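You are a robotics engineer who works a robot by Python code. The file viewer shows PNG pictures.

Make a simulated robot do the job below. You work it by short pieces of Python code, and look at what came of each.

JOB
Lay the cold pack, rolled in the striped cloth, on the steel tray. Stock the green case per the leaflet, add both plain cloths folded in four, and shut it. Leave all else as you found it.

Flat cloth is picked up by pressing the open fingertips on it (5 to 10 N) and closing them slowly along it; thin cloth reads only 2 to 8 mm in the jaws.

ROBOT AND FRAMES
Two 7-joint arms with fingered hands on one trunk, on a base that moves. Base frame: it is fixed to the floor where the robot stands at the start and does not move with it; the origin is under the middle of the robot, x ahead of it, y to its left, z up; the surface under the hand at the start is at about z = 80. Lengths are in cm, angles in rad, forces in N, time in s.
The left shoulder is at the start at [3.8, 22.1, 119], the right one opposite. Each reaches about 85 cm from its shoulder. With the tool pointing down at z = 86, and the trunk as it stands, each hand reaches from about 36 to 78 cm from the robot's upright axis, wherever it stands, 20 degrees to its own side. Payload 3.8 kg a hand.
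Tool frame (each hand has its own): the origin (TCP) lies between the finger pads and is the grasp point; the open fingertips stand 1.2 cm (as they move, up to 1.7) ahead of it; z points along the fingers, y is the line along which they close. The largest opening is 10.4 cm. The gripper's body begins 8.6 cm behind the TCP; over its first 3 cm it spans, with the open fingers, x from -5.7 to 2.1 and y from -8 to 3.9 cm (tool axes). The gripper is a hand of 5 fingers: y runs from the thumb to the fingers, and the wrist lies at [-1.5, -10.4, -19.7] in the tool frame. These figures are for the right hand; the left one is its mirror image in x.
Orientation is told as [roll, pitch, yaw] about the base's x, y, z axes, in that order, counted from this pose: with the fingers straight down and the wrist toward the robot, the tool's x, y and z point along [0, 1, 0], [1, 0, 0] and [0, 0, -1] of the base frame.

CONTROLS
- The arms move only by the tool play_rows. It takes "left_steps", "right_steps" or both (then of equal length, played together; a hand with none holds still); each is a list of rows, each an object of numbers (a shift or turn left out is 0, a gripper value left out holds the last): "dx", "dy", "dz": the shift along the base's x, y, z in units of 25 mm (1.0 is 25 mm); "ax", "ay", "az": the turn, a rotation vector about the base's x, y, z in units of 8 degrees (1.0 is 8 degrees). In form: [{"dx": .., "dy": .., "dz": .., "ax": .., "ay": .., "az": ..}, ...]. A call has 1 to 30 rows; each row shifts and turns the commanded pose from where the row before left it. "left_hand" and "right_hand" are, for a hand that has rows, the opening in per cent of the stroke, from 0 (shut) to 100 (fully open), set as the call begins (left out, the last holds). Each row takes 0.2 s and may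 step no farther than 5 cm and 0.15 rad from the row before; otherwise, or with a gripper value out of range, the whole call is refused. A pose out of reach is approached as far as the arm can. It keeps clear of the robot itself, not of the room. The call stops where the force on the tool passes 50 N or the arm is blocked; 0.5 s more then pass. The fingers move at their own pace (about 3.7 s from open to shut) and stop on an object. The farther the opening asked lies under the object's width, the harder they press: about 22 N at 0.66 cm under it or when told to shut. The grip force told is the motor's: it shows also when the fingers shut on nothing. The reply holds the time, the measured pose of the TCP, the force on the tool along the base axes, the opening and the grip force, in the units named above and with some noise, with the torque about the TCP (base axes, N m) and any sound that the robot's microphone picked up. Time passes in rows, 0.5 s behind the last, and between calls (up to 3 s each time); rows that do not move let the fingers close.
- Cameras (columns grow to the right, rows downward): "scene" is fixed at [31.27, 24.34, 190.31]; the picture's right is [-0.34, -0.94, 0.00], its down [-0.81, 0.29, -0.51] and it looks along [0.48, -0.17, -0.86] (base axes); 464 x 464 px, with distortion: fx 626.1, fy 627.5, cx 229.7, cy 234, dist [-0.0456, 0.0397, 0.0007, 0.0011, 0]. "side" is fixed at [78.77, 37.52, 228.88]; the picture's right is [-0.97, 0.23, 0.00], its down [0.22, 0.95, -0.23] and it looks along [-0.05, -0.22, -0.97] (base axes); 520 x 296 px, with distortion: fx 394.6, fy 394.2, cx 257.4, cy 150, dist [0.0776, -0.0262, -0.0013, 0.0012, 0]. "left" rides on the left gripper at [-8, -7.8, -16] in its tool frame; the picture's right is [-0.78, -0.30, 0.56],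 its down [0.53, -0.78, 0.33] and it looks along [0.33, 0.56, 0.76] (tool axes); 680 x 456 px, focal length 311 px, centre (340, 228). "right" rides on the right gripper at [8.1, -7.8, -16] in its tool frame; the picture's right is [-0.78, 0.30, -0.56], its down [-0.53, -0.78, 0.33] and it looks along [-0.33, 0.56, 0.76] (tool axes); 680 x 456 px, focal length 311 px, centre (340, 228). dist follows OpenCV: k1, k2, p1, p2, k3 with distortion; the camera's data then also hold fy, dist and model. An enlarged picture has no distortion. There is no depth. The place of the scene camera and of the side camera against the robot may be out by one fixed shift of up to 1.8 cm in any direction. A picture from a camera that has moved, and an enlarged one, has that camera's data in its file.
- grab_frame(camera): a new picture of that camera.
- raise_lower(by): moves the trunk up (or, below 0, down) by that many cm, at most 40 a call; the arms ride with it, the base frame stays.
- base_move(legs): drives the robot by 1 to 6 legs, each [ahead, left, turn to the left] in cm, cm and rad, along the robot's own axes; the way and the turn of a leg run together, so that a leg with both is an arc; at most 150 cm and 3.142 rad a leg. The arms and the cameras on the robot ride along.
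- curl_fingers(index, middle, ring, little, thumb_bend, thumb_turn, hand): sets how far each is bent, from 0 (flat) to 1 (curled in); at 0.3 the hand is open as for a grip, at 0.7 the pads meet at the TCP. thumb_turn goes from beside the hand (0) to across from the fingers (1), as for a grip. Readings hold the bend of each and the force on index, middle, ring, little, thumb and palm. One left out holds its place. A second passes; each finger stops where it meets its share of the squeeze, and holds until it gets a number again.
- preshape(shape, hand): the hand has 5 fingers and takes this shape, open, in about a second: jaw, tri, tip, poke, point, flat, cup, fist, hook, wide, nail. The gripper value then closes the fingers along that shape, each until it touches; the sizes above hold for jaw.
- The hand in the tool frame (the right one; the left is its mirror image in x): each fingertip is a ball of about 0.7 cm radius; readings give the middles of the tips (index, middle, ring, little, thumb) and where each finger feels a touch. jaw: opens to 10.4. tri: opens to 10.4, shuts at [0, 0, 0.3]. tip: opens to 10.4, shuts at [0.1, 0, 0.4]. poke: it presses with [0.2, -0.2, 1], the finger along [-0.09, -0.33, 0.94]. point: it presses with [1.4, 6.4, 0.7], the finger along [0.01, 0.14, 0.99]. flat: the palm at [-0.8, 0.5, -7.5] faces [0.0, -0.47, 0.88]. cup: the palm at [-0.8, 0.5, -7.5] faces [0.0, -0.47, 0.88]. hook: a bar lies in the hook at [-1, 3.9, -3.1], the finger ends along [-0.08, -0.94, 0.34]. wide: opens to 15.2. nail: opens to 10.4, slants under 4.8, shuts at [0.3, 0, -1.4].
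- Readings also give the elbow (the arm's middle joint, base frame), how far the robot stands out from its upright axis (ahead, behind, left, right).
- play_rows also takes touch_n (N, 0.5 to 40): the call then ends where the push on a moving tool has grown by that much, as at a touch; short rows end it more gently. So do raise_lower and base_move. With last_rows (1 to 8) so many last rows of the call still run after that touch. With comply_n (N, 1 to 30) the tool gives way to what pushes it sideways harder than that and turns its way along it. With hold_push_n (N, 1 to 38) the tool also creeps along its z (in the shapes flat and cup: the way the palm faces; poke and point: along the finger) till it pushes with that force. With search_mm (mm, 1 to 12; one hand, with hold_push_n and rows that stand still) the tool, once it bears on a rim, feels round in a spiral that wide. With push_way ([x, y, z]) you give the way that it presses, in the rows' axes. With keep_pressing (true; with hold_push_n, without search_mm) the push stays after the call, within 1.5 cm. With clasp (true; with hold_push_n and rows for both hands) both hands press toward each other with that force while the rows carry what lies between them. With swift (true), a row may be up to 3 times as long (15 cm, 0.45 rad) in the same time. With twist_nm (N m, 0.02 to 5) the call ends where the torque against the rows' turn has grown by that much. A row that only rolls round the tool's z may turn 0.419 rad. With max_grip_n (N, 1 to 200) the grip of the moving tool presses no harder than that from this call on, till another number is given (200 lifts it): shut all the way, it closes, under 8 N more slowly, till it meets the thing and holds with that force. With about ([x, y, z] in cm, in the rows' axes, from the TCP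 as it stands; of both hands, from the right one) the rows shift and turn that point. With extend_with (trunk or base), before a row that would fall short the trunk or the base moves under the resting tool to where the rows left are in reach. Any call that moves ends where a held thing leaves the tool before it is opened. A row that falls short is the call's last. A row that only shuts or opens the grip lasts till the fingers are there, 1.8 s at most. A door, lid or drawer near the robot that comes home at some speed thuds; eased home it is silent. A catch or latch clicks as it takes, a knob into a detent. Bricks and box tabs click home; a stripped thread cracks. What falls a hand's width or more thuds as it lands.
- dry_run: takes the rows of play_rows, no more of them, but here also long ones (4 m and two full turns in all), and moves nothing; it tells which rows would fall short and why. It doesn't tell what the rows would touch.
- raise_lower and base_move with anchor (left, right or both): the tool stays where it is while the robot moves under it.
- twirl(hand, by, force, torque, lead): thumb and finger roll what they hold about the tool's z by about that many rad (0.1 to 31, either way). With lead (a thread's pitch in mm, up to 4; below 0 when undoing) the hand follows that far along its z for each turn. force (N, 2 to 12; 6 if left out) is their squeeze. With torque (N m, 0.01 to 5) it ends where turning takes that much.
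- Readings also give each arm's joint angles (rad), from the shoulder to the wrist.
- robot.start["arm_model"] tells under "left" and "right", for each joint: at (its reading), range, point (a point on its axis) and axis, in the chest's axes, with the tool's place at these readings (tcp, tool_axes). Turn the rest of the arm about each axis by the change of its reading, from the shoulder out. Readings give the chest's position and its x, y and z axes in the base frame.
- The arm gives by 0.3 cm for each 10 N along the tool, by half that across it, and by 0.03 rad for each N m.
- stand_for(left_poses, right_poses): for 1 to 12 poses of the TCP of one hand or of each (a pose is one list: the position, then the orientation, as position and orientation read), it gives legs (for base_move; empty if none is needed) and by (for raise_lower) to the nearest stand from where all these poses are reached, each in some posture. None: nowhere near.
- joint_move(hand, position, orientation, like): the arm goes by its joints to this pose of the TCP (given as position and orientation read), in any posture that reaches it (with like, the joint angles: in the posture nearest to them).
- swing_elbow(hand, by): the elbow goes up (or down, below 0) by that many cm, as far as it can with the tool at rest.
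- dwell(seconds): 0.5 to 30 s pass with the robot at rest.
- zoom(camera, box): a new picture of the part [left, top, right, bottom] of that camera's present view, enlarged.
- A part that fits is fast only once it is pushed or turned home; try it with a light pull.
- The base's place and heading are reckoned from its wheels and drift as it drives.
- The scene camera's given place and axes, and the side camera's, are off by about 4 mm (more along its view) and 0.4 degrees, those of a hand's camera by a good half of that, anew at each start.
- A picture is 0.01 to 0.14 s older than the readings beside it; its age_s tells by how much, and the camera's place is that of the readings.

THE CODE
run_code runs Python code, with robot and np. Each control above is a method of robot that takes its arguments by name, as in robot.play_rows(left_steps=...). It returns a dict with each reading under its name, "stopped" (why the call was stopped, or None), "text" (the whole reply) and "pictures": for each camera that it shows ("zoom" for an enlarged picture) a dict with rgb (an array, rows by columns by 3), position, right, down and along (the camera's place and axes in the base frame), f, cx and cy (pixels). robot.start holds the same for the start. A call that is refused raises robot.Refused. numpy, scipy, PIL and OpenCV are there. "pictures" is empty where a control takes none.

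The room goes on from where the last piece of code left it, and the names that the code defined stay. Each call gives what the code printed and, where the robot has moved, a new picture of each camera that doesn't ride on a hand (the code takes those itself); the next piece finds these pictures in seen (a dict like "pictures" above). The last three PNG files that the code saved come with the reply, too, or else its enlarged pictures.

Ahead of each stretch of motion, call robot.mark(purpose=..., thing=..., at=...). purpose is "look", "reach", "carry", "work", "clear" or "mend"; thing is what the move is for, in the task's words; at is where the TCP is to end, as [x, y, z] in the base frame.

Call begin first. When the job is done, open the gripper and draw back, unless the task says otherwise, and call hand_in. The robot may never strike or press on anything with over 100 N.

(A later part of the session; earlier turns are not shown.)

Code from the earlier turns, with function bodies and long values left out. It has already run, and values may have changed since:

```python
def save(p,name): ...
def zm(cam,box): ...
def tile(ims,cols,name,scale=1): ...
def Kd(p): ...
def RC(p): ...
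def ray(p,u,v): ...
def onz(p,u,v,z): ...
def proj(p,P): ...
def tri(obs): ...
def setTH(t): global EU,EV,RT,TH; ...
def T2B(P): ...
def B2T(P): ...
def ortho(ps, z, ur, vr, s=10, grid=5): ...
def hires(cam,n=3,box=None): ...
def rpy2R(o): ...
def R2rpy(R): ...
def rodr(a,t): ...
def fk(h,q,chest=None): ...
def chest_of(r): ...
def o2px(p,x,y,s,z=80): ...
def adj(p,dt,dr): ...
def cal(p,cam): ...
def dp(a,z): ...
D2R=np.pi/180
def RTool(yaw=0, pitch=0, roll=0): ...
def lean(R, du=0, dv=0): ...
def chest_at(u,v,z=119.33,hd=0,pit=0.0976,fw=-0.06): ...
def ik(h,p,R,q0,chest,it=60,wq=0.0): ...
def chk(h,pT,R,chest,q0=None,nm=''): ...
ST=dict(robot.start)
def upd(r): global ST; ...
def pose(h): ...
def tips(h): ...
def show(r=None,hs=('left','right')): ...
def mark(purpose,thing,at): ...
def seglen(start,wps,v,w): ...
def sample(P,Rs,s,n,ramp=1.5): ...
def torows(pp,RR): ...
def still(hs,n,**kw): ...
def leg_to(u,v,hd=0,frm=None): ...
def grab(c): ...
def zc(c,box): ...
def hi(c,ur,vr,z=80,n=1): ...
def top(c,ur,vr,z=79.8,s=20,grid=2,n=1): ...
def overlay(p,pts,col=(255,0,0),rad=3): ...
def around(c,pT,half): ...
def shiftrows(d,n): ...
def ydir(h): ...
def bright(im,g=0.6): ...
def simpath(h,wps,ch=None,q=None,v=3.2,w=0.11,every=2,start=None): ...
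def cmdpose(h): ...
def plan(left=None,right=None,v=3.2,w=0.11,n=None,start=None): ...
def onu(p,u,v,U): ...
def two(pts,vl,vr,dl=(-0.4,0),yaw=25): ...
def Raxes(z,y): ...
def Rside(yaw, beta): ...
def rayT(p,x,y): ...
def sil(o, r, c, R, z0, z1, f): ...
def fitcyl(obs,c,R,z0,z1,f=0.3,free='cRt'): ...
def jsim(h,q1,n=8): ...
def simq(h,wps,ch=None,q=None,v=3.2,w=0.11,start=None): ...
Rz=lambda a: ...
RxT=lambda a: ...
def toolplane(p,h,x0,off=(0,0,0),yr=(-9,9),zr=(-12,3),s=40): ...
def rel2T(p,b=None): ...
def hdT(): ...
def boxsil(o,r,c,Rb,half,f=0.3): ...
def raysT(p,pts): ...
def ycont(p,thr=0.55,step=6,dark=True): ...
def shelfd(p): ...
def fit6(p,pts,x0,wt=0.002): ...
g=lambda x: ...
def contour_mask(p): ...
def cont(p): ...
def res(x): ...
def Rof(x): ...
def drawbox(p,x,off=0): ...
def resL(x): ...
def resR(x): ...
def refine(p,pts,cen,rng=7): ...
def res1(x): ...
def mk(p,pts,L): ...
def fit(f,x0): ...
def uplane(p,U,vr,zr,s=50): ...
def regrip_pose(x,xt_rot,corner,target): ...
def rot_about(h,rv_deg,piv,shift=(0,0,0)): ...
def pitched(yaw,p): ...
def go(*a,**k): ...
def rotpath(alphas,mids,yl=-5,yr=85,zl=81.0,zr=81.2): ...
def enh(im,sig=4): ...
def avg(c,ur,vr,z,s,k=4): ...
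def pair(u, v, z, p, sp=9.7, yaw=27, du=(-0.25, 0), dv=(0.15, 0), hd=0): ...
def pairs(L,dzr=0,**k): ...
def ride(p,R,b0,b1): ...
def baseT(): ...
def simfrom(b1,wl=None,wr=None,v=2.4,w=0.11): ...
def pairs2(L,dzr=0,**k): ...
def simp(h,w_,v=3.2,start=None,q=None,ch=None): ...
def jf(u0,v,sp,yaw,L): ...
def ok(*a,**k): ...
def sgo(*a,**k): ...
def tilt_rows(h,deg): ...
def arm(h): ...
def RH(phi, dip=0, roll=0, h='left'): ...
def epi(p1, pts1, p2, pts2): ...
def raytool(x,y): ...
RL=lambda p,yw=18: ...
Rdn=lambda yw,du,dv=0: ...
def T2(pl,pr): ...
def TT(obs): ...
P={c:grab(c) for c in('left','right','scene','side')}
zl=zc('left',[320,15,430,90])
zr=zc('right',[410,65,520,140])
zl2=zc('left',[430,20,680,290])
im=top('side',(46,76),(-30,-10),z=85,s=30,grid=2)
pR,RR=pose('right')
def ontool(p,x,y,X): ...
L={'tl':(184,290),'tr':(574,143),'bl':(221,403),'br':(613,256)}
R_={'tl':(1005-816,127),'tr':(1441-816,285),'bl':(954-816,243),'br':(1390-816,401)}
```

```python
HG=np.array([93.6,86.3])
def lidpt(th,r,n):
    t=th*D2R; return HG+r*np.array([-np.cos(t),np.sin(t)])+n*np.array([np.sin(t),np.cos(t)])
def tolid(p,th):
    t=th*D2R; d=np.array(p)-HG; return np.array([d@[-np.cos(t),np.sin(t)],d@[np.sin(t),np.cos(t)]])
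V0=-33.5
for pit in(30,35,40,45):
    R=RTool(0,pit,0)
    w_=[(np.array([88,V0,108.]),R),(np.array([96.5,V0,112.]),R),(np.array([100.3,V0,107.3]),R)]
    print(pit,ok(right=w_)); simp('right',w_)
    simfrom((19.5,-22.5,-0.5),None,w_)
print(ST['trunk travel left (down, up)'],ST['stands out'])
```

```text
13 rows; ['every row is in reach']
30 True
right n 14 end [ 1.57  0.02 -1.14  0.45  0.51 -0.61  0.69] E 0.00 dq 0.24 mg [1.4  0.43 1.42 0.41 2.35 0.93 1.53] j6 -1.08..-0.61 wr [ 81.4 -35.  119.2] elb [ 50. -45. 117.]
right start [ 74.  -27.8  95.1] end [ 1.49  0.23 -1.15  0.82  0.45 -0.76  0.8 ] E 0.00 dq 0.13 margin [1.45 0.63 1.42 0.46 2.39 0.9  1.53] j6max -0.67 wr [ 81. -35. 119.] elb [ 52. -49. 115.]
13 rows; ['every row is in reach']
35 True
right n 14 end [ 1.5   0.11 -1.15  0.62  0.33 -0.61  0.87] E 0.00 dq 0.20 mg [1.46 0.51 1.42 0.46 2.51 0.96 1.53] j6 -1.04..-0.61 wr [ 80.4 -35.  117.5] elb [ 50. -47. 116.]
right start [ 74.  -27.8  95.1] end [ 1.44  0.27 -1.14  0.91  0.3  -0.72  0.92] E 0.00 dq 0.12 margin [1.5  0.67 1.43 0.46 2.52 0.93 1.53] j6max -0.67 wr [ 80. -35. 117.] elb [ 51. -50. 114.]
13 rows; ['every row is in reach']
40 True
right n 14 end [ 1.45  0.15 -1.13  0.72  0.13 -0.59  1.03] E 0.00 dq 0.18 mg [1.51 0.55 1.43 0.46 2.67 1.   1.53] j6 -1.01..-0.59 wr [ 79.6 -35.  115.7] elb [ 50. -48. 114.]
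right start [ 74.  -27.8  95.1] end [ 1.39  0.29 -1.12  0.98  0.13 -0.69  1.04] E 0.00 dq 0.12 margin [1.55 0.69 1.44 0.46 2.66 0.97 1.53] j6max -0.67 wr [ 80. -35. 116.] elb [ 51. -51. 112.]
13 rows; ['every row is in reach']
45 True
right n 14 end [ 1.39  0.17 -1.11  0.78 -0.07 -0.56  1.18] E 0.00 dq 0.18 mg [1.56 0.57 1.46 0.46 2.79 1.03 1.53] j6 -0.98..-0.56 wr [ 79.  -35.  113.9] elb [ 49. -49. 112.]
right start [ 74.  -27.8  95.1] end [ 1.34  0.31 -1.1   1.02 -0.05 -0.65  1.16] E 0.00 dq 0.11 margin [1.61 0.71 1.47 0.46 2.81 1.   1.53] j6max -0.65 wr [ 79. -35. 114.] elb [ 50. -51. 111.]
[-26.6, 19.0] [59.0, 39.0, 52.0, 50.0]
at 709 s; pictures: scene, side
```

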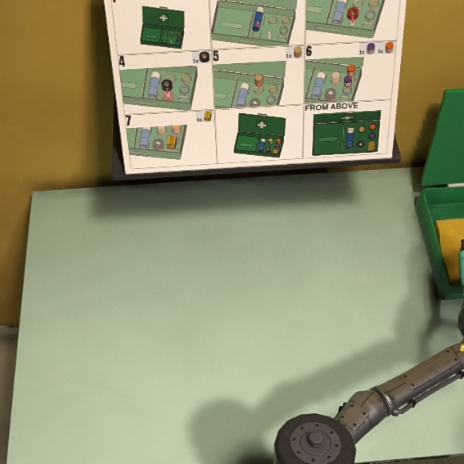

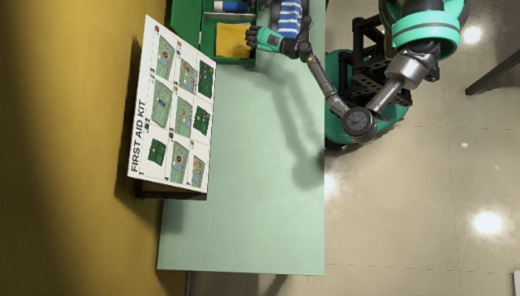

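```python
pL,RL=pose('left')
def camat(h,pT,R,ref):
    p0,R0=pose(h); M=R@R0.T; q=dict(ref)
    q['position']=T2B(pT)+M@(np.array(ref['position'])-T2B(p0))
    for k in('right','down','along'): q[k]=M@np.array(ref[k])
    return q
R33=RTool(0,33,0)
wr=[(np.array([83,-32.5,105.5]),RTool(8,35,4)),(np.array([95.5,V0,112.3]),R33)]
for pt,yw in(((64,0,99),-15),((66,2,99),-20),((66,4,100),-25)):
    Rl=rodr(np.array([0,0,1.]),yw*D2R)@RL; wl=[(np.array(pt,float),Rl)]
    c=camat('left',pt,Rl,P['left']); print(pt,yw,B2T(c['position']),proj(c,T2B(np.array([[100,-34.4,109.4],[85,-34.4,109],[70,-34.4,87],[71.4,-13,86]]))).round())
    print(ok(left=wl,right=wr)); simp('left',wl)
simp('right',wr)
c=camat('right',wr[-1][0],R33,P['right']); print(B2T(c['position']),proj(c,T2B(np.array([[100,-30.4,109.4],[100,-38.4,109.4],[99,-13,107.4]]))).round())
```

```text
(64, 0, 99) -15 [ 48.3    4.86 109.65] [[388.  69.]
 [451.  49.]
 [572. 201.]
 [447. 290.]]
11 rows; ['every row is in reach']
True
left n 9 end [ 0.82  1.67 -1.11  2.12  0.23  0.2   1.49] E 0.23 dq 0.68 mg [1.71 0.9  0.99 0.34 2.43 1.33 0.87] j6 -0.68..0.20 wr [ 50.1  15.1 107.9] elb [ 22.  27. 120.]
(66, 2, 99) -20 [ 50.78   8.21 109.65] [[380.  72.]
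 [446.  50.]
 [569. 195.]
 [461. 286.]]
11 rows; ['every row is in reach']
True
left n 9 end [ 1.08  1.59 -1.32  1.95 -0.11  0.38  1.8 ] E 0.00 dq 0.17 mg [1.7  0.98 0.99 0.39 2.65 1.33 1.09] j6 -0.68..0.38 wr [ 53.5  18.2 107.9] elb [ 24.  27. 118.]
(66, 4, 100) -25 [ 51.38  11.51 110.65] [[367.  83.]
 [431.  63.]
 [548. 194.]
 [460. 281.]]
11 rows; ['every row is in reach']
True
left n 10 end [ 1.4   1.57 -1.59  1.84 -0.17  0.57  1.85] E 0.00 dq 0.17 mg [1.57 0.99 0.96 0.4  2.69 1.33 1.11] j6 -0.68..0.57 wr [ 54.9  21.3 108.9] elb [ 24.  27. 118.]
right n 12 end [ 1.52  0.31 -1.15  1.05  0.4  -0.89  0.89] E 0.00 dq 0.20 mg [1.45 0.71 1.41 0.46 2.46 1.07 1.53] j6 -0.94..-0.67 wr [ 76.  -35.  123.1] elb [ 49. -53. 116.]
[ 80.34 -25.53 121.34] [[275. 251.]
 [357. 301.]
 [-19. 124.]]
at 709 s; pictures: scene, side
```

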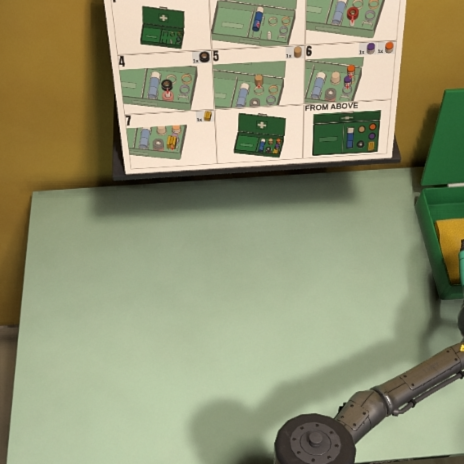

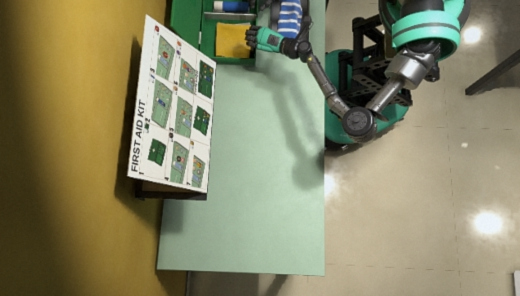

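```python
Rl=rodr(np.array([0,0,1.]),-20*D2R)@RL; wl=[(np.array([66,2,99.]),Rl)]
mark('reach','lid of the green case',wr[-1][0])
r=sgo(left=wl,right=wr,v=3.0,left_hand=70,right_hand=52)
P={c:grab(c) for c in('left','right')}
tile([g(P['left']['rgb']),g(P['right']['rgb'])],2,'a.png',1.4)
zl=around('left',[98,-34,110],10); zr=around('right',[99,-34,110],8)
tile([g(zl['rgb']),g(zr['rgb'])],2,'b.png',1.4)
print(tips('right'))
```

```text
12 rows; ['every row is in reach']
  > left joints allow a turn about the tool's z of: [5.585, -0.175]
  > right joints allow a turn about the tool's z of: [0.873, -1.047]
  > stops so far: 1
left [66.07  1.85 98.92] z [ 0.28 -0.58 -0.77] y [ 0.75 -0.36  0.55] F [-0.28 -1.22 -0.8 ] w 7.31 gf 0.1 [0.0, 0.0, 0.1, 0.0, 0.0, 0.0]
    q [ 1.21  1.58 -1.45  1.94 -0.12  0.39  1.81] elb [ 24.  27. 118.]
right [ 95.45 -33.46 112.3 ] z [ 0.54  0.   -0.84] y [0.84 0.01 0.54] F [-0.05  0.19  0.2 ] w 5.32 gf 0.0 [0.0, 0.0, 0.0, 0.0, 0.0, 0.1]
    q [ 1.53  0.31 -1.17  1.06  0.41 -0.89  0.89] elb [ 49. -53. 116.]
t 711.8 base [ 16.98 -24.25] hd -0.5 chest [ 16.85 -24.16 119.42]
[[ 98.53 -32.8  113.83]
 [ 98.47 -34.62 113.82]
 [ 98.36 -36.28 114.25]
 [ 97.84 -37.78 115.35]
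 [ 92.68 -33.48 110.11]]
at 712 s; pictures: scene, side, a.png, b.png
```

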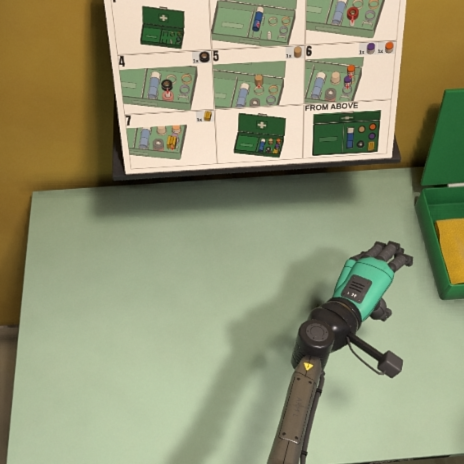

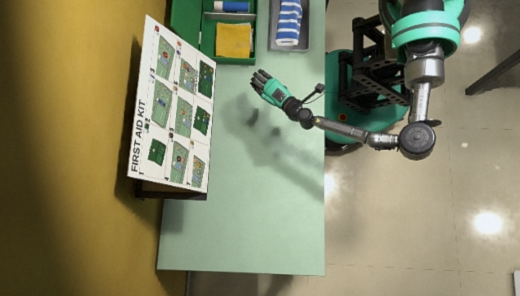

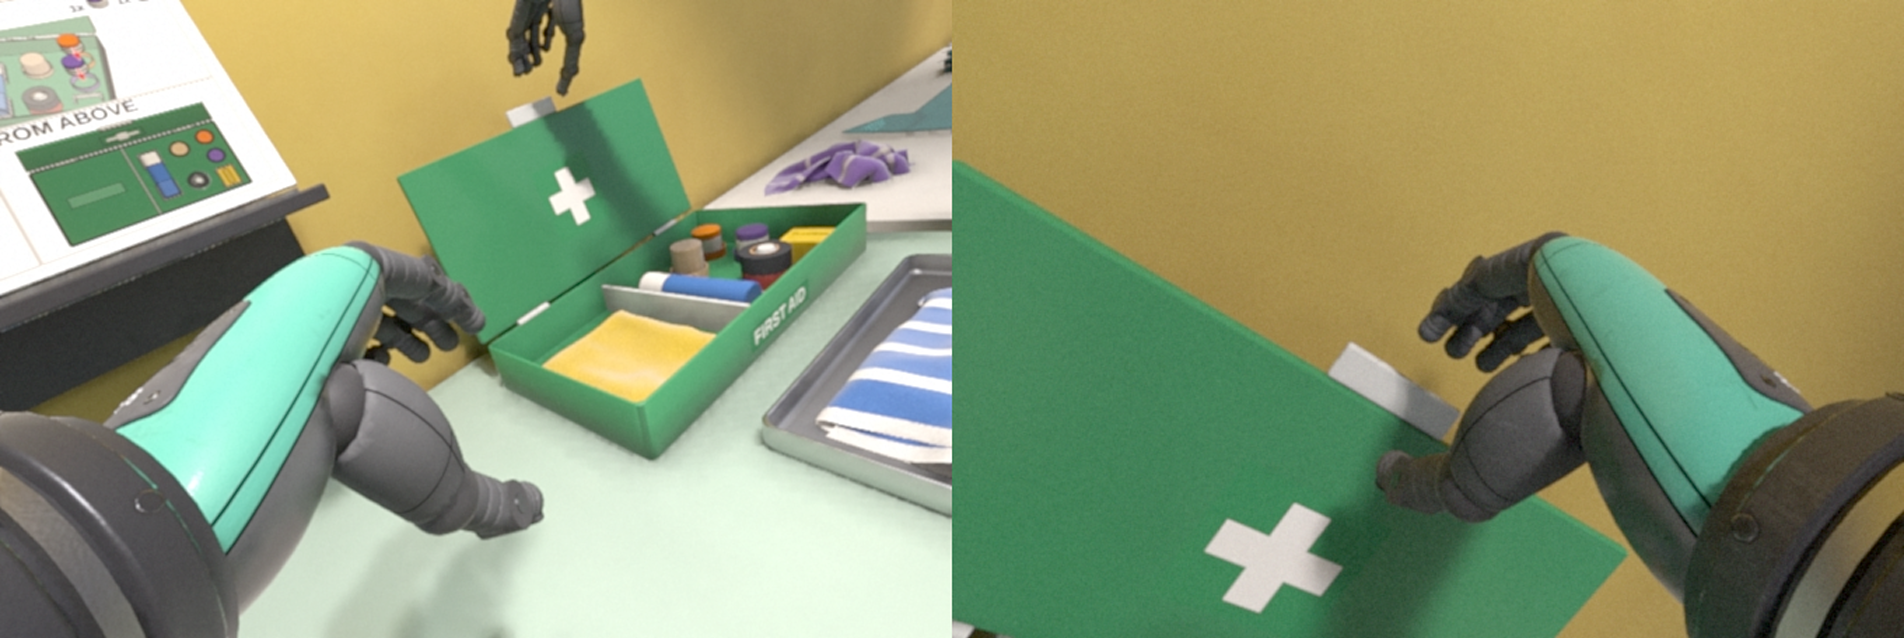

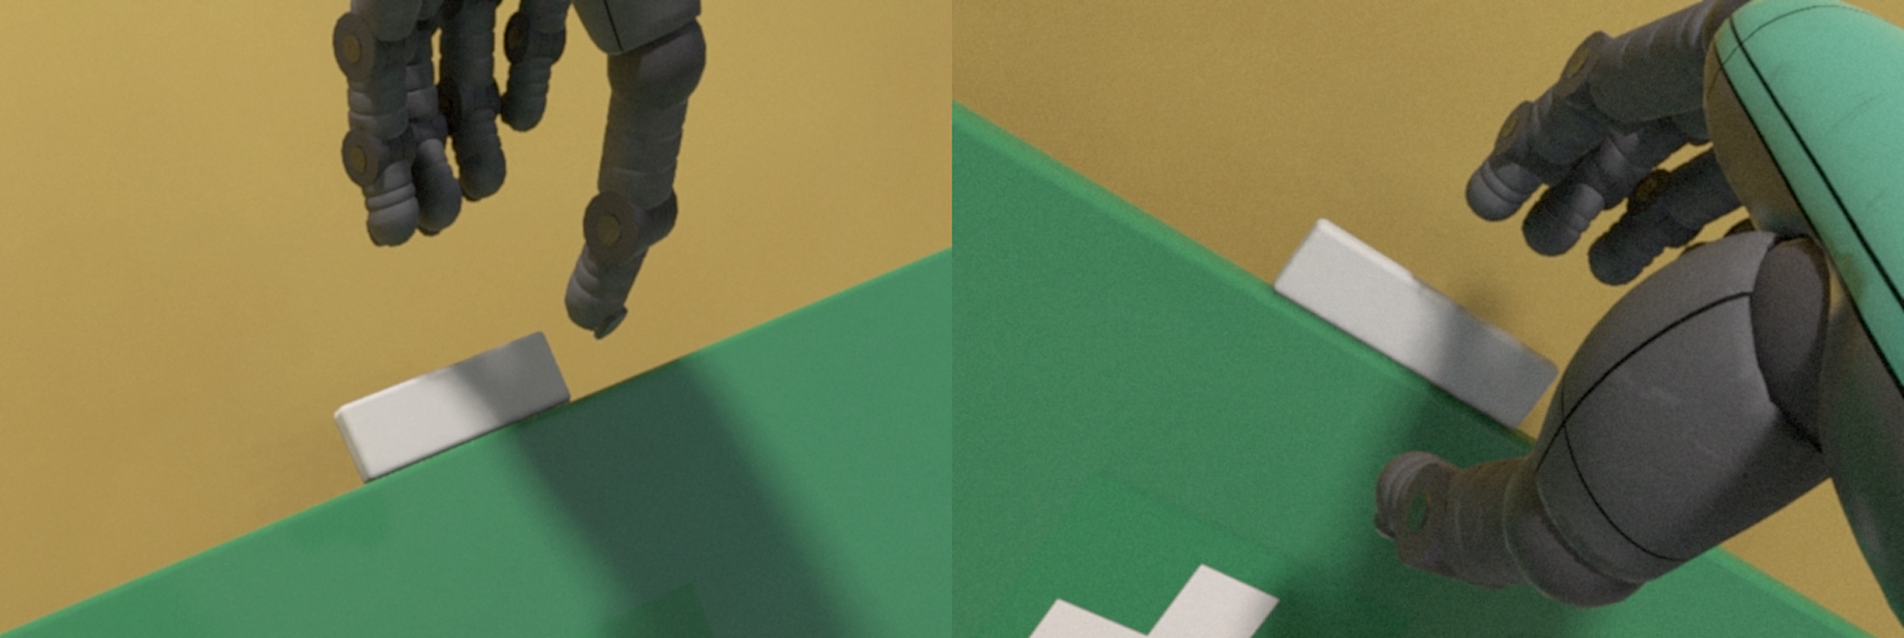

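```python
L={'tl':(338,412),'tr':(541,332),'bl':(368,479),'br':(570,399),'idx':(391,219),'thumb':(592,305)}
R_={'tl':(1320-952,221),'tr':(1557-952,366),'bl':(1275-952,288),'br':(1517-952,428),'idx':(1493-952,193),'thumb':(1410-952,485)}
for k in L:
    X,e=tri([(zl,L[k][0]/1.4,L[k][1]/1.4),(zr,R_[k][0]/1.4,R_[k][1]/1.4)]); print(k,B2T(X),e)
T=tips('right'); print(proj(zl,T2B(T))*1.4); print(proj(zr,T2B(T))*1.4+[952,0])
z1=around('left',[93.6,-20,86.3],10); z2=around('left',[72,-14,84],8)
tile([g(z1['rgb']),g(z2['rgb'])],2,'a.png',1.4)
z3=zc('left',[440,130,640,264]); tile([g(z3['rgb'])],1,'b.png',2)
```

```text
tl [101.51 -31.1  109.14] [0.2, 0.2]
tr [101.77 -39.51 109.12] [0.17, 0.17]
bl [100.91 -31.1  107.13] [0.1, 0.1]
br [101.2  -39.61 107.02] [0.06, 0.06]
idx [ 99.97 -33.52 113.24] [0.15, 0.15]
thumb [ 94.02 -34.14 109.36] [0.17, 0.17]
[[391.97 184.72]
 [443.07 167.71]
 [485.73 134.66]
 [527.29  70.87]
 [596.27 267.25]]
[[1488.86  195.97]
 [1550.12  239.02]
 [1616.04  265.66]
 [1699.82  279.49]
 [1407.09  510.57]]
at 712 s; pictures: a.png, b.png
```

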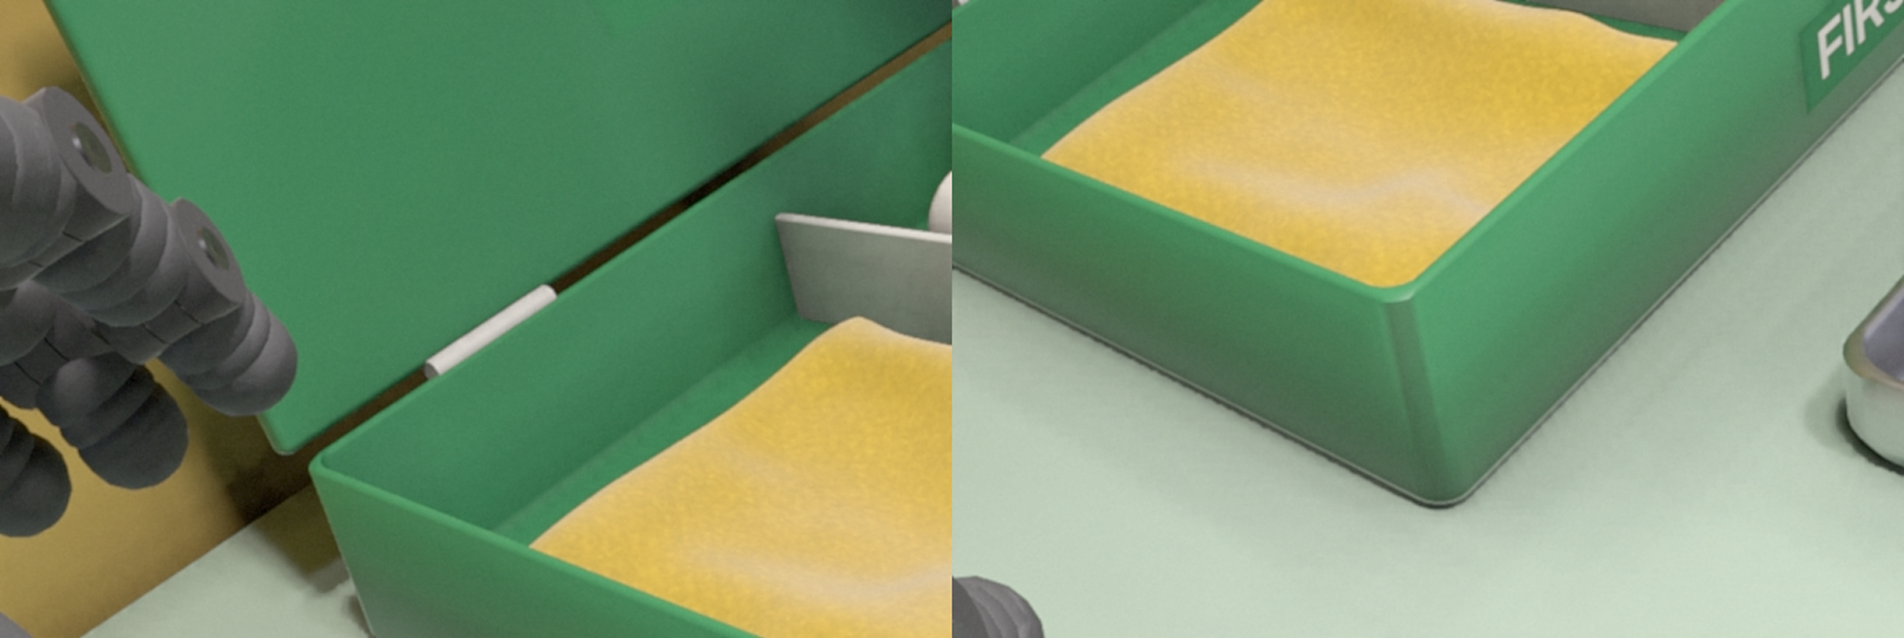

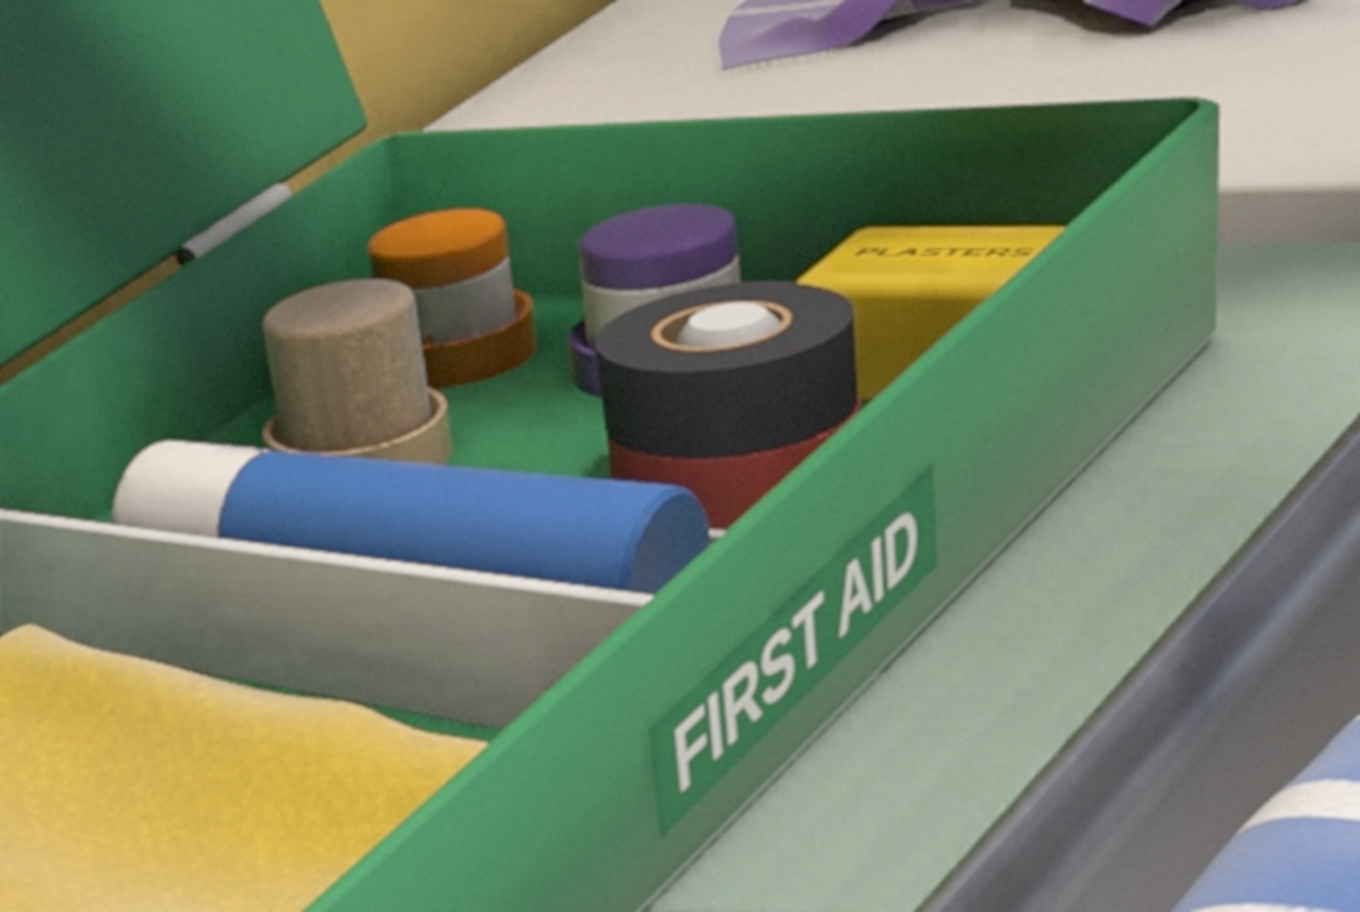

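```python
V0=-33.6
wr=[(np.array([98.2,V0,110.8]),R33),(np.array([99.15,V0,108.6]),R33),(np.array([99.15,V0,106.6]),R33)]
mark('reach','lid of the green case',wr[-1][0])
r=sgo(right=wr,v=0.9,touch_n=4)
print(tips('right')); print([l for l in r['text'].split('\n') if 'touch' in l])
zl=around('left',[98,-34,108],10); zr=around('right',[99,-34,108],8)
tile([g(zl['rgb']),g(zr['rgb'])],2,'b.png',1.4)
```

```text
10 rows; ['every row is in reach']
  > right joints allow a turn about the tool's z of: [0.524, -0.349]
  > stops so far: 1
right [ 99.18 -33.6  106.5 ] z [ 0.54 -0.   -0.84] y [0.84 0.   0.54] F [ 0.25 -0.14  0.1 ] w 5.32 gf 0.0 [0.0, 0.0, 0.0, 0.0, 0.0, 0.0]
    q [ 1.49  0.16 -1.17  0.72  0.36 -0.68  0.88] elb [ 50. -48. 115.]
t 715.4 base [ 16.98 -24.26] hd -0.5 chest [ 16.85 -24.15 119.42]
[[102.27 -32.96 108.03]
 [102.2  -34.78 108.02]
 [102.08 -36.44 108.45]
 [101.54 -37.93 109.55]
 [ 96.41 -33.6  104.31]]
[]
at 715 s; pictures: scene, side, b.png
```

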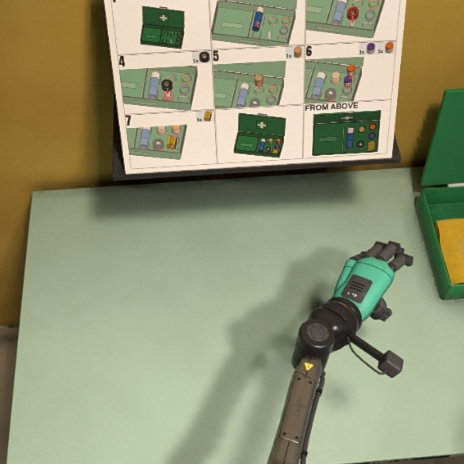

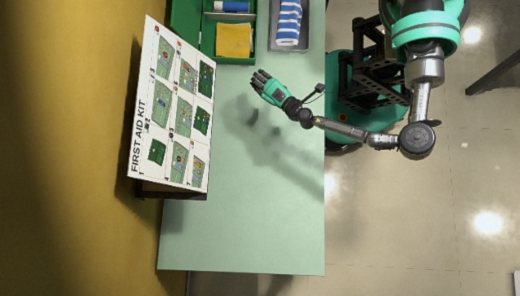

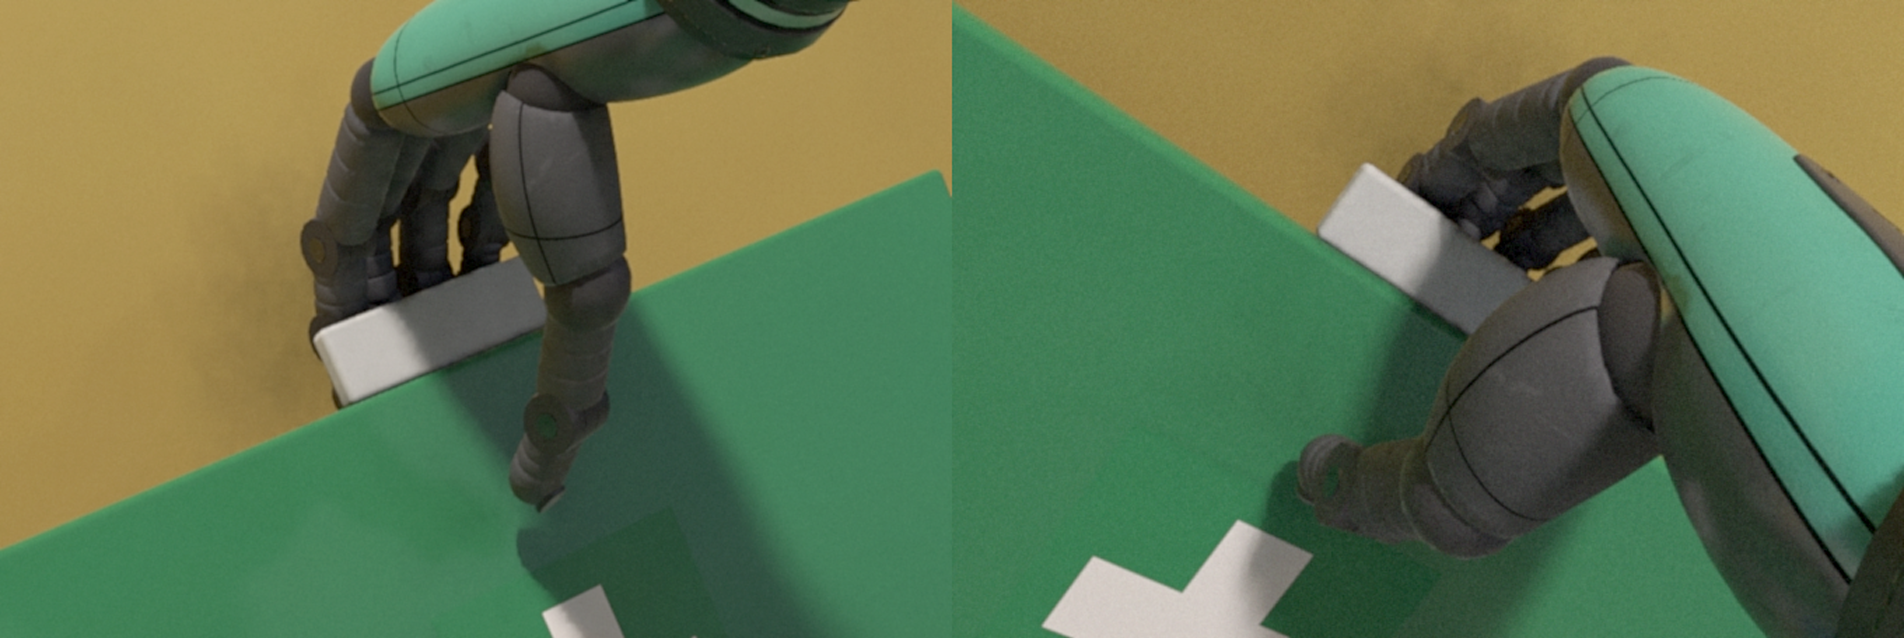

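```python
def lidwp(th,rm=None,nm=0.45,pit=None):
    pit=np.interp(th,[0,105],[37,33]) if pit is None else pit
    rm=np.interp(th,[0,60,105],[21.6,21.4,20.7]) if rm is None else rm
    M=lidpt(th,rm,nm); p=M-0.38*np.array([np.sin(pit*D2R),-np.cos(pit*D2R)])
    return (np.array([p[0],V0,p[1]]),RTool(0,pit,0))
full=[lidwp(t) for t in np.arange(100,-1,-5)]
print(ok(right=full)); simp('right',full)
wr=[lidwp(t) for t in (100,95,90,85,80)]
mark('work','lid of the green case',wr[-1][0])
r=sgo(right=wr,v=0.9,touch_n=10,right_hand=42)
print(tips('right')); print([l for l in r['text'].split('\n') if 'touch' in l])
p=pose('right')[0]
zl=around('left',p,12); zr=around('right',p,8)
tile([g(zl['rgb']),g(zr['rgb'])],2,'b.png',1.4)
```

```text
14 rows; ['every row is in reach']
True
right n 15 end [ 0.86  0.75 -1.38  1.95 -0.43 -1.16  1.59] E 0.00 dq 0.26 mg [1.48 0.56 1.19 0.47 2.44 0.78 1.41] j6 -1.22..-0.68 wr [ 51.6 -35.1  96.5] elb [ 37. -64. 103.]
12 rows; ['every row is in reach']
  > right joints allow a turn about the tool's z of: [1.571, -1.745]
  > stops so far: 1
right [ 90.21 -33.63 107.5 ] z [ 0.55  0.   -0.83] y [ 0.83 -0.    0.55] F [ 0.29  0.08 -0.1 ] w 4.45 gf 0.1 [0.0, 0.0, 0.0, 0.1, 0.1, 0.0]
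    q [ 1.37  0.47 -1.17  1.41  0.26 -1.    1.06] elb [ 47. -57. 112.]
t 719.7 base [ 16.98 -24.26] hd -0.5 chest [ 16.88 -24.15 119.32]
[[ 92.84 -33.05 108.74]
 [ 92.87 -34.68 108.68]
 [ 92.72 -36.39 109.21]
 [ 92.15 -37.82 110.22]
 [ 87.89 -33.61 105.64]]
[]
at 720 s; pictures: scene, side, b.png
```

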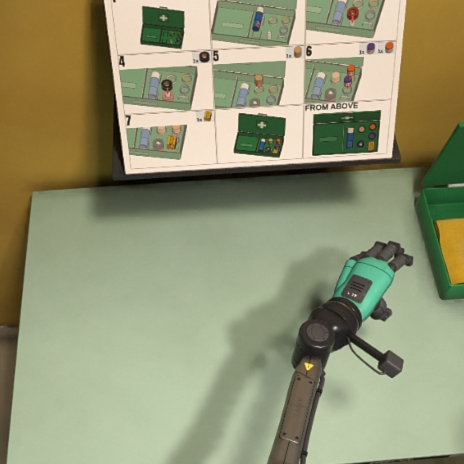

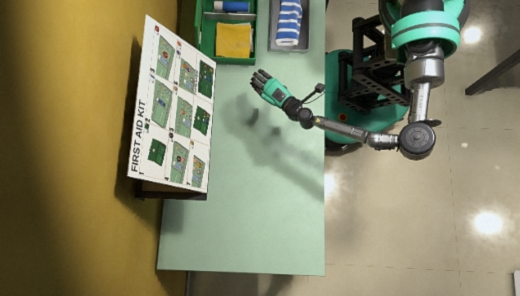

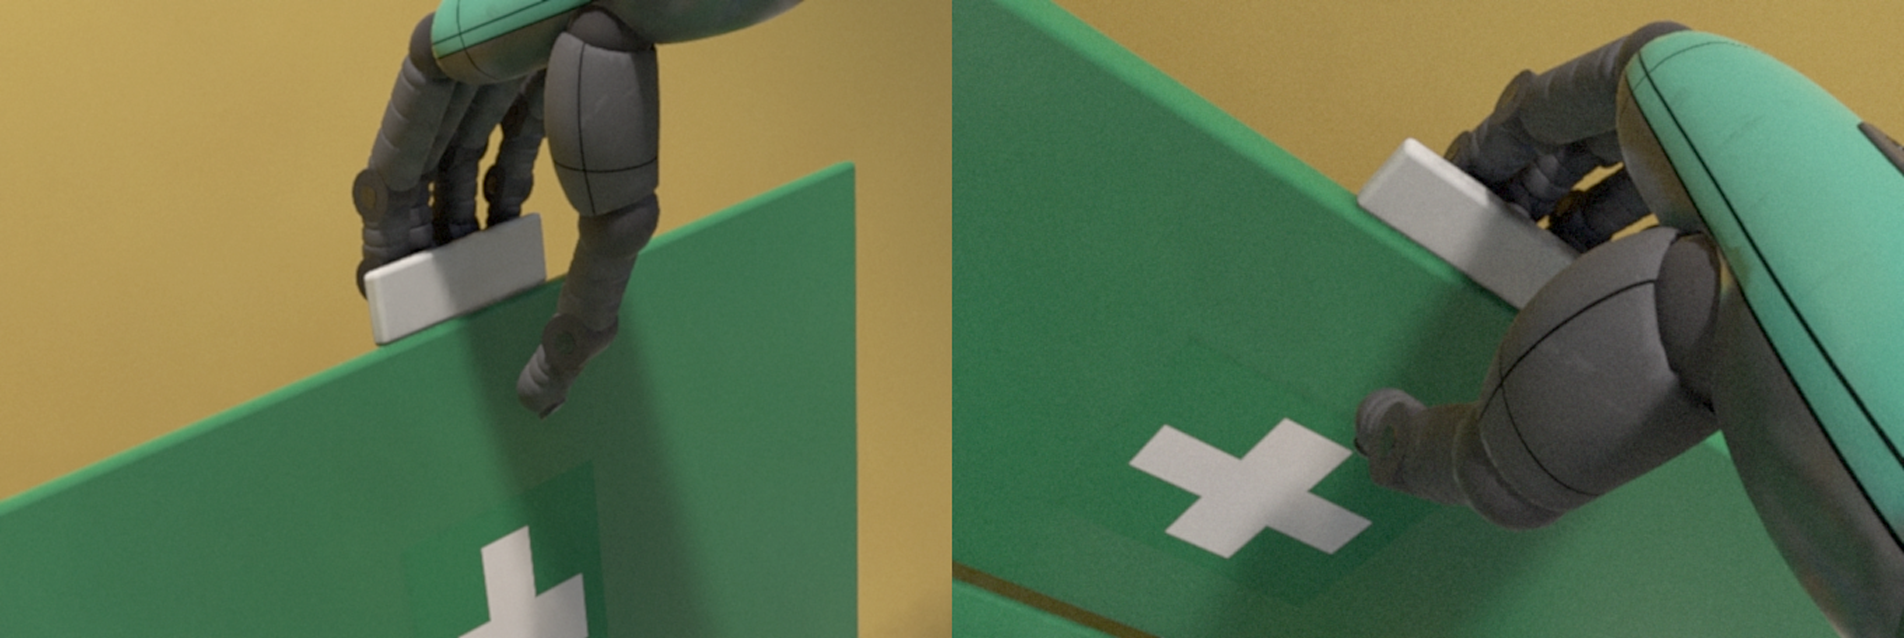

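```python
wr=[lidwp(t) for t in np.arange(75,13,-4)]
mark('work','lid of the green case',wr[-1][0])
r=sgo(right=wr,v=1.6,right_hand=36)
print(tips('right')); print([l for l in r['text'].split('\n') if 'touch' in l])
p=pose('right')[0]
P={c:grab(c) for c in('left','right')}
tile([g(P['left']['rgb']),g(P['right']['rgb'])],2,'a.png',1.4)
zl=around('left',p+[0,0,-2],9); zr=around('right',p+[0,0,-2],8)
tile([g(zl['rgb']),g(zr['rgb'])],2,'b.png',1.4)
```

```text
17 rows; ['every row is in reach']
  > right joints allow a turn about the tool's z of: [2.094, -1.571]
  > stops so far: 1
right [ 72.7  -33.58  92.59] z [ 0.6  0.  -0.8] y [0.8 0.  0.6] F [-0.01  0.41 -0.7 ] w 3.77 gf 0.0 [0.0, 0.0, 0.0, 0.1, 0.7, 0.1]
    q [ 0.95  0.78 -1.32  2.04 -0.27 -1.21  1.49] elb [ 38. -65. 104.]
t 723.5 base [ 16.98 -24.26] hd -0.5 chest [ 16.87 -24.16 119.36]
[[ 75.05 -32.98  93.84]
 [ 75.06 -34.71  93.82]
 [ 74.87 -36.36  94.26]
 [ 74.18 -37.76  95.14]
 [ 70.79 -33.56  90.79]]
['right_touch: [-, -, -, -, [0.05, -2.55, -1.09]]']
at 723 s; pictures: scene, side, a.png, b.png
```

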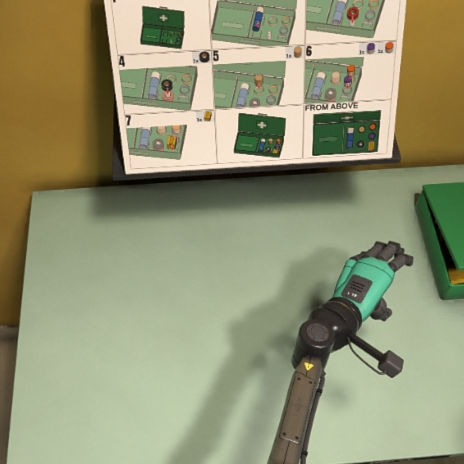

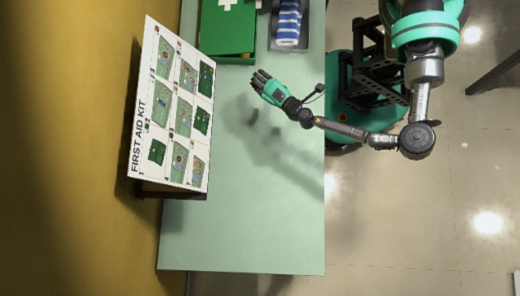

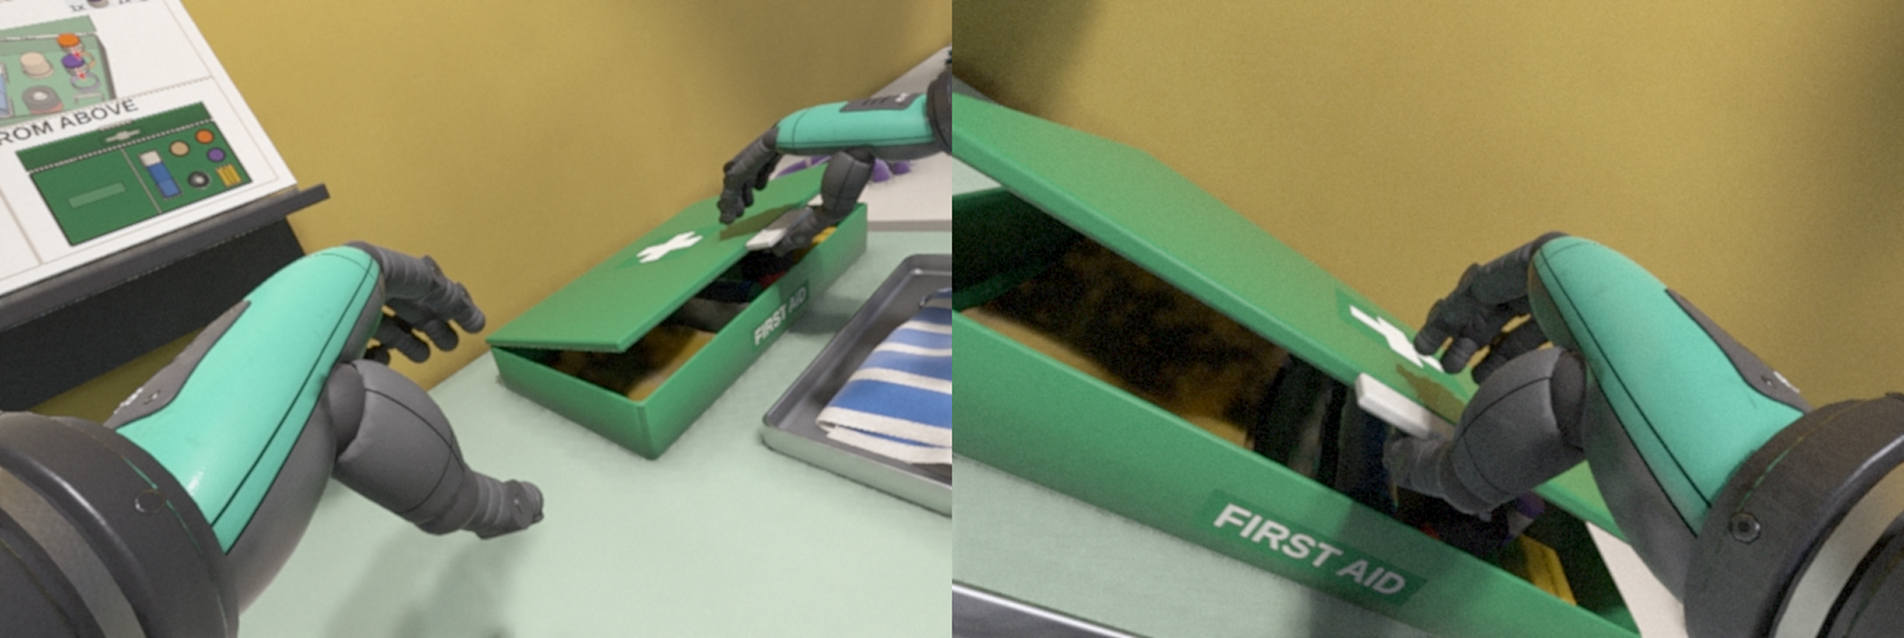

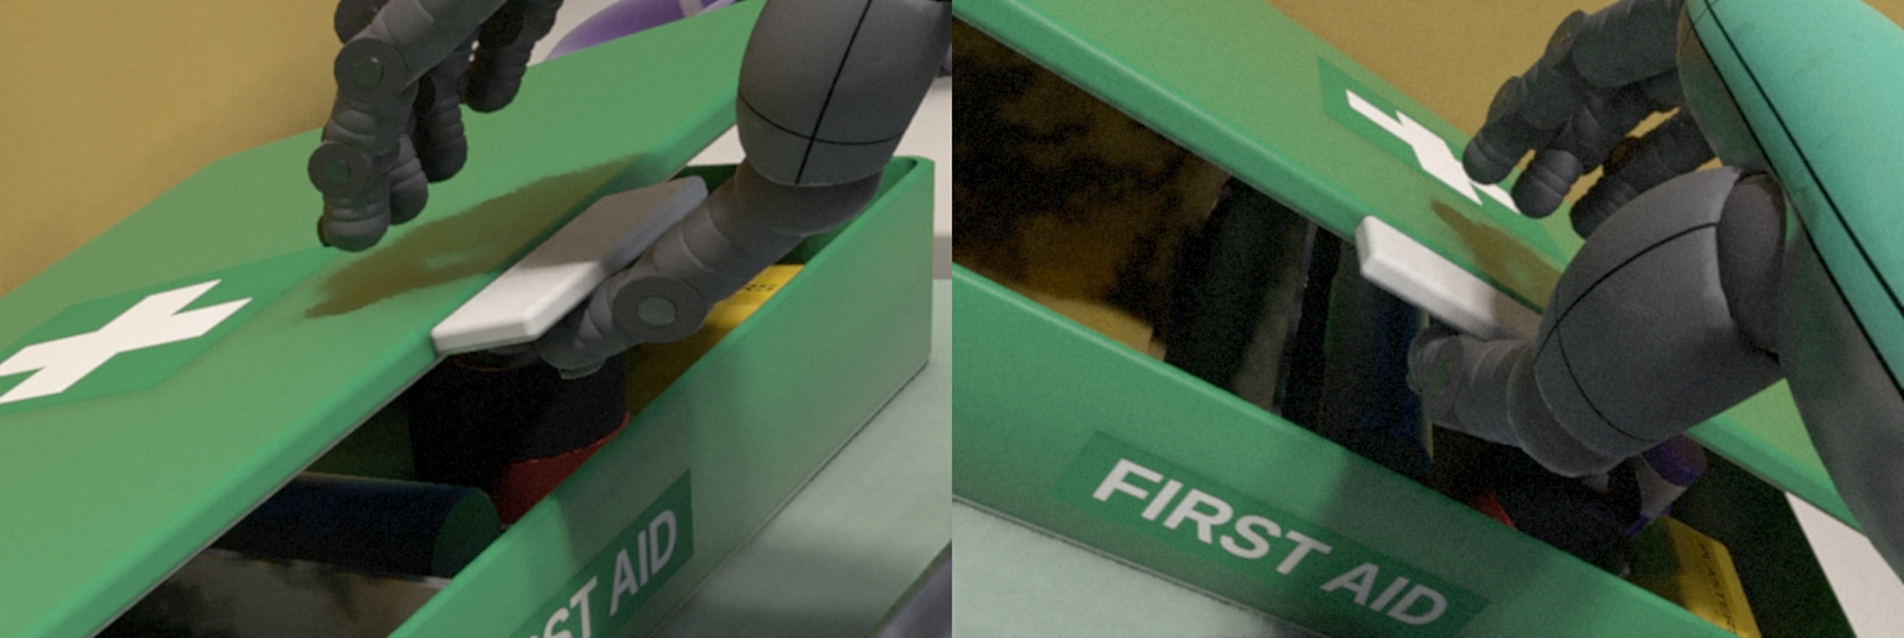

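```python
L={'label tr':(691,470),'label br':(690,557),'tab fl top':(530,324),'tab root':(436,340),'idx':(356,220)}
R_={'label tr':(1487-952,600),'tab fl top':(1364-952,254),'tab root':(1360-952,222),'idx':(1488-952,158)}
for k in R_:
    X,e=tri([(zl,L[k][0]/1.4,L[k][1]/1.4),(zr,R_[k][0]/1.4,R_[k][1]/1.4)]); print(k,B2T(X),e)
# front rim outer edge in right zoom on z=86
for x,y in((960,272),(1300,445),(1700,645)): print(B2T(onz(zr,(x-952)/1.4,y/1.4,86.0)))
```

```text
label tr [ 71.67 -40.57  83.67] [0.42, 0.42]
tab fl top [ 70.06 -30.29  92.39] [0.39, 0.39]
tab root [ 72.06 -30.45  91.86] [0.38, 0.38]
idx [ 74.85 -32.84  93.75] [0.36, 0.36]
[ 72.52 -24.3   86.  ]
[ 72.15 -33.02  86.  ]
[ 71.67 -47.23  86.  ]
at 723 s; pictures: none, as the robot has not moved
```

```python
R37=RTool(0,37,0)
wr=[(np.array([72.1,V0,90.2]),R37),(np.array([71.8,V0,88.0]),R37),(np.array([71.75,V0,85.6]),R37)]
mark('work','lid of the green case',[71.75,V0,86.2])
r=sgo(right=wr,v=0.36,touch_n=6)
print(tips('right')); print([l for l in r['text'].split('\n') if 'touch' in l or 'sound' in l])
p=pose('right')[0]
P={c:grab(c) for c in('left','right')}
tile([g(P['left']['rgb']),g(P['right']['rgb'])],2,'a.png',1.4)
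zl=around('left',p,9); zr=around('right',p,8)
tile([g(zl['rgb']),g(zr['rgb'])],2,'b.png',1.4)
```

```text
22 rows; ['every row is in reach']
STOPPED: stopped in row 21 (right hand): the force on the tool changed by as much as was asked; the commanded pose now lies on the row's line, as far along as the tool got
  > right joints allow a turn about the tool's z of: [2.618, -1.745]
  > heard: click
  > stops so far: 1
  > stopped in row 21 (right hand): the force on the tool changed by as much as was asked; the commanded pose now lies on the row's line, as far along as the tool got
right [ 71.78 -33.49  86.86] z [ 0.6  0.  -0.8] y [0.8 0.  0.6] F [0.39 0.11 2.1 ] w 3.83 gf 0.1 [0.0, 1.7, 0.0, 0.0, 0.0, 0.0]
    q [ 0.86  0.74 -1.38  1.94 -0.43 -1.16  1.6 ] elb [ 37. -64. 102.]
t 728.1 base [ 16.99 -24.26] hd -0.5 chest [ 16.87 -24.15 119.42]
[[ 74.13 -32.88  88.13]
 [ 74.09 -34.57  88.1 ]
 [ 73.94 -36.26  88.55]
 [ 73.25 -37.65  89.42]
 [ 69.84 -33.54  84.97]]
['right_touch: [-, [-1.35, 2.44, 1.24], -, -, -]']
at 728 s; pictures: scene, side, a.png, b.png
```

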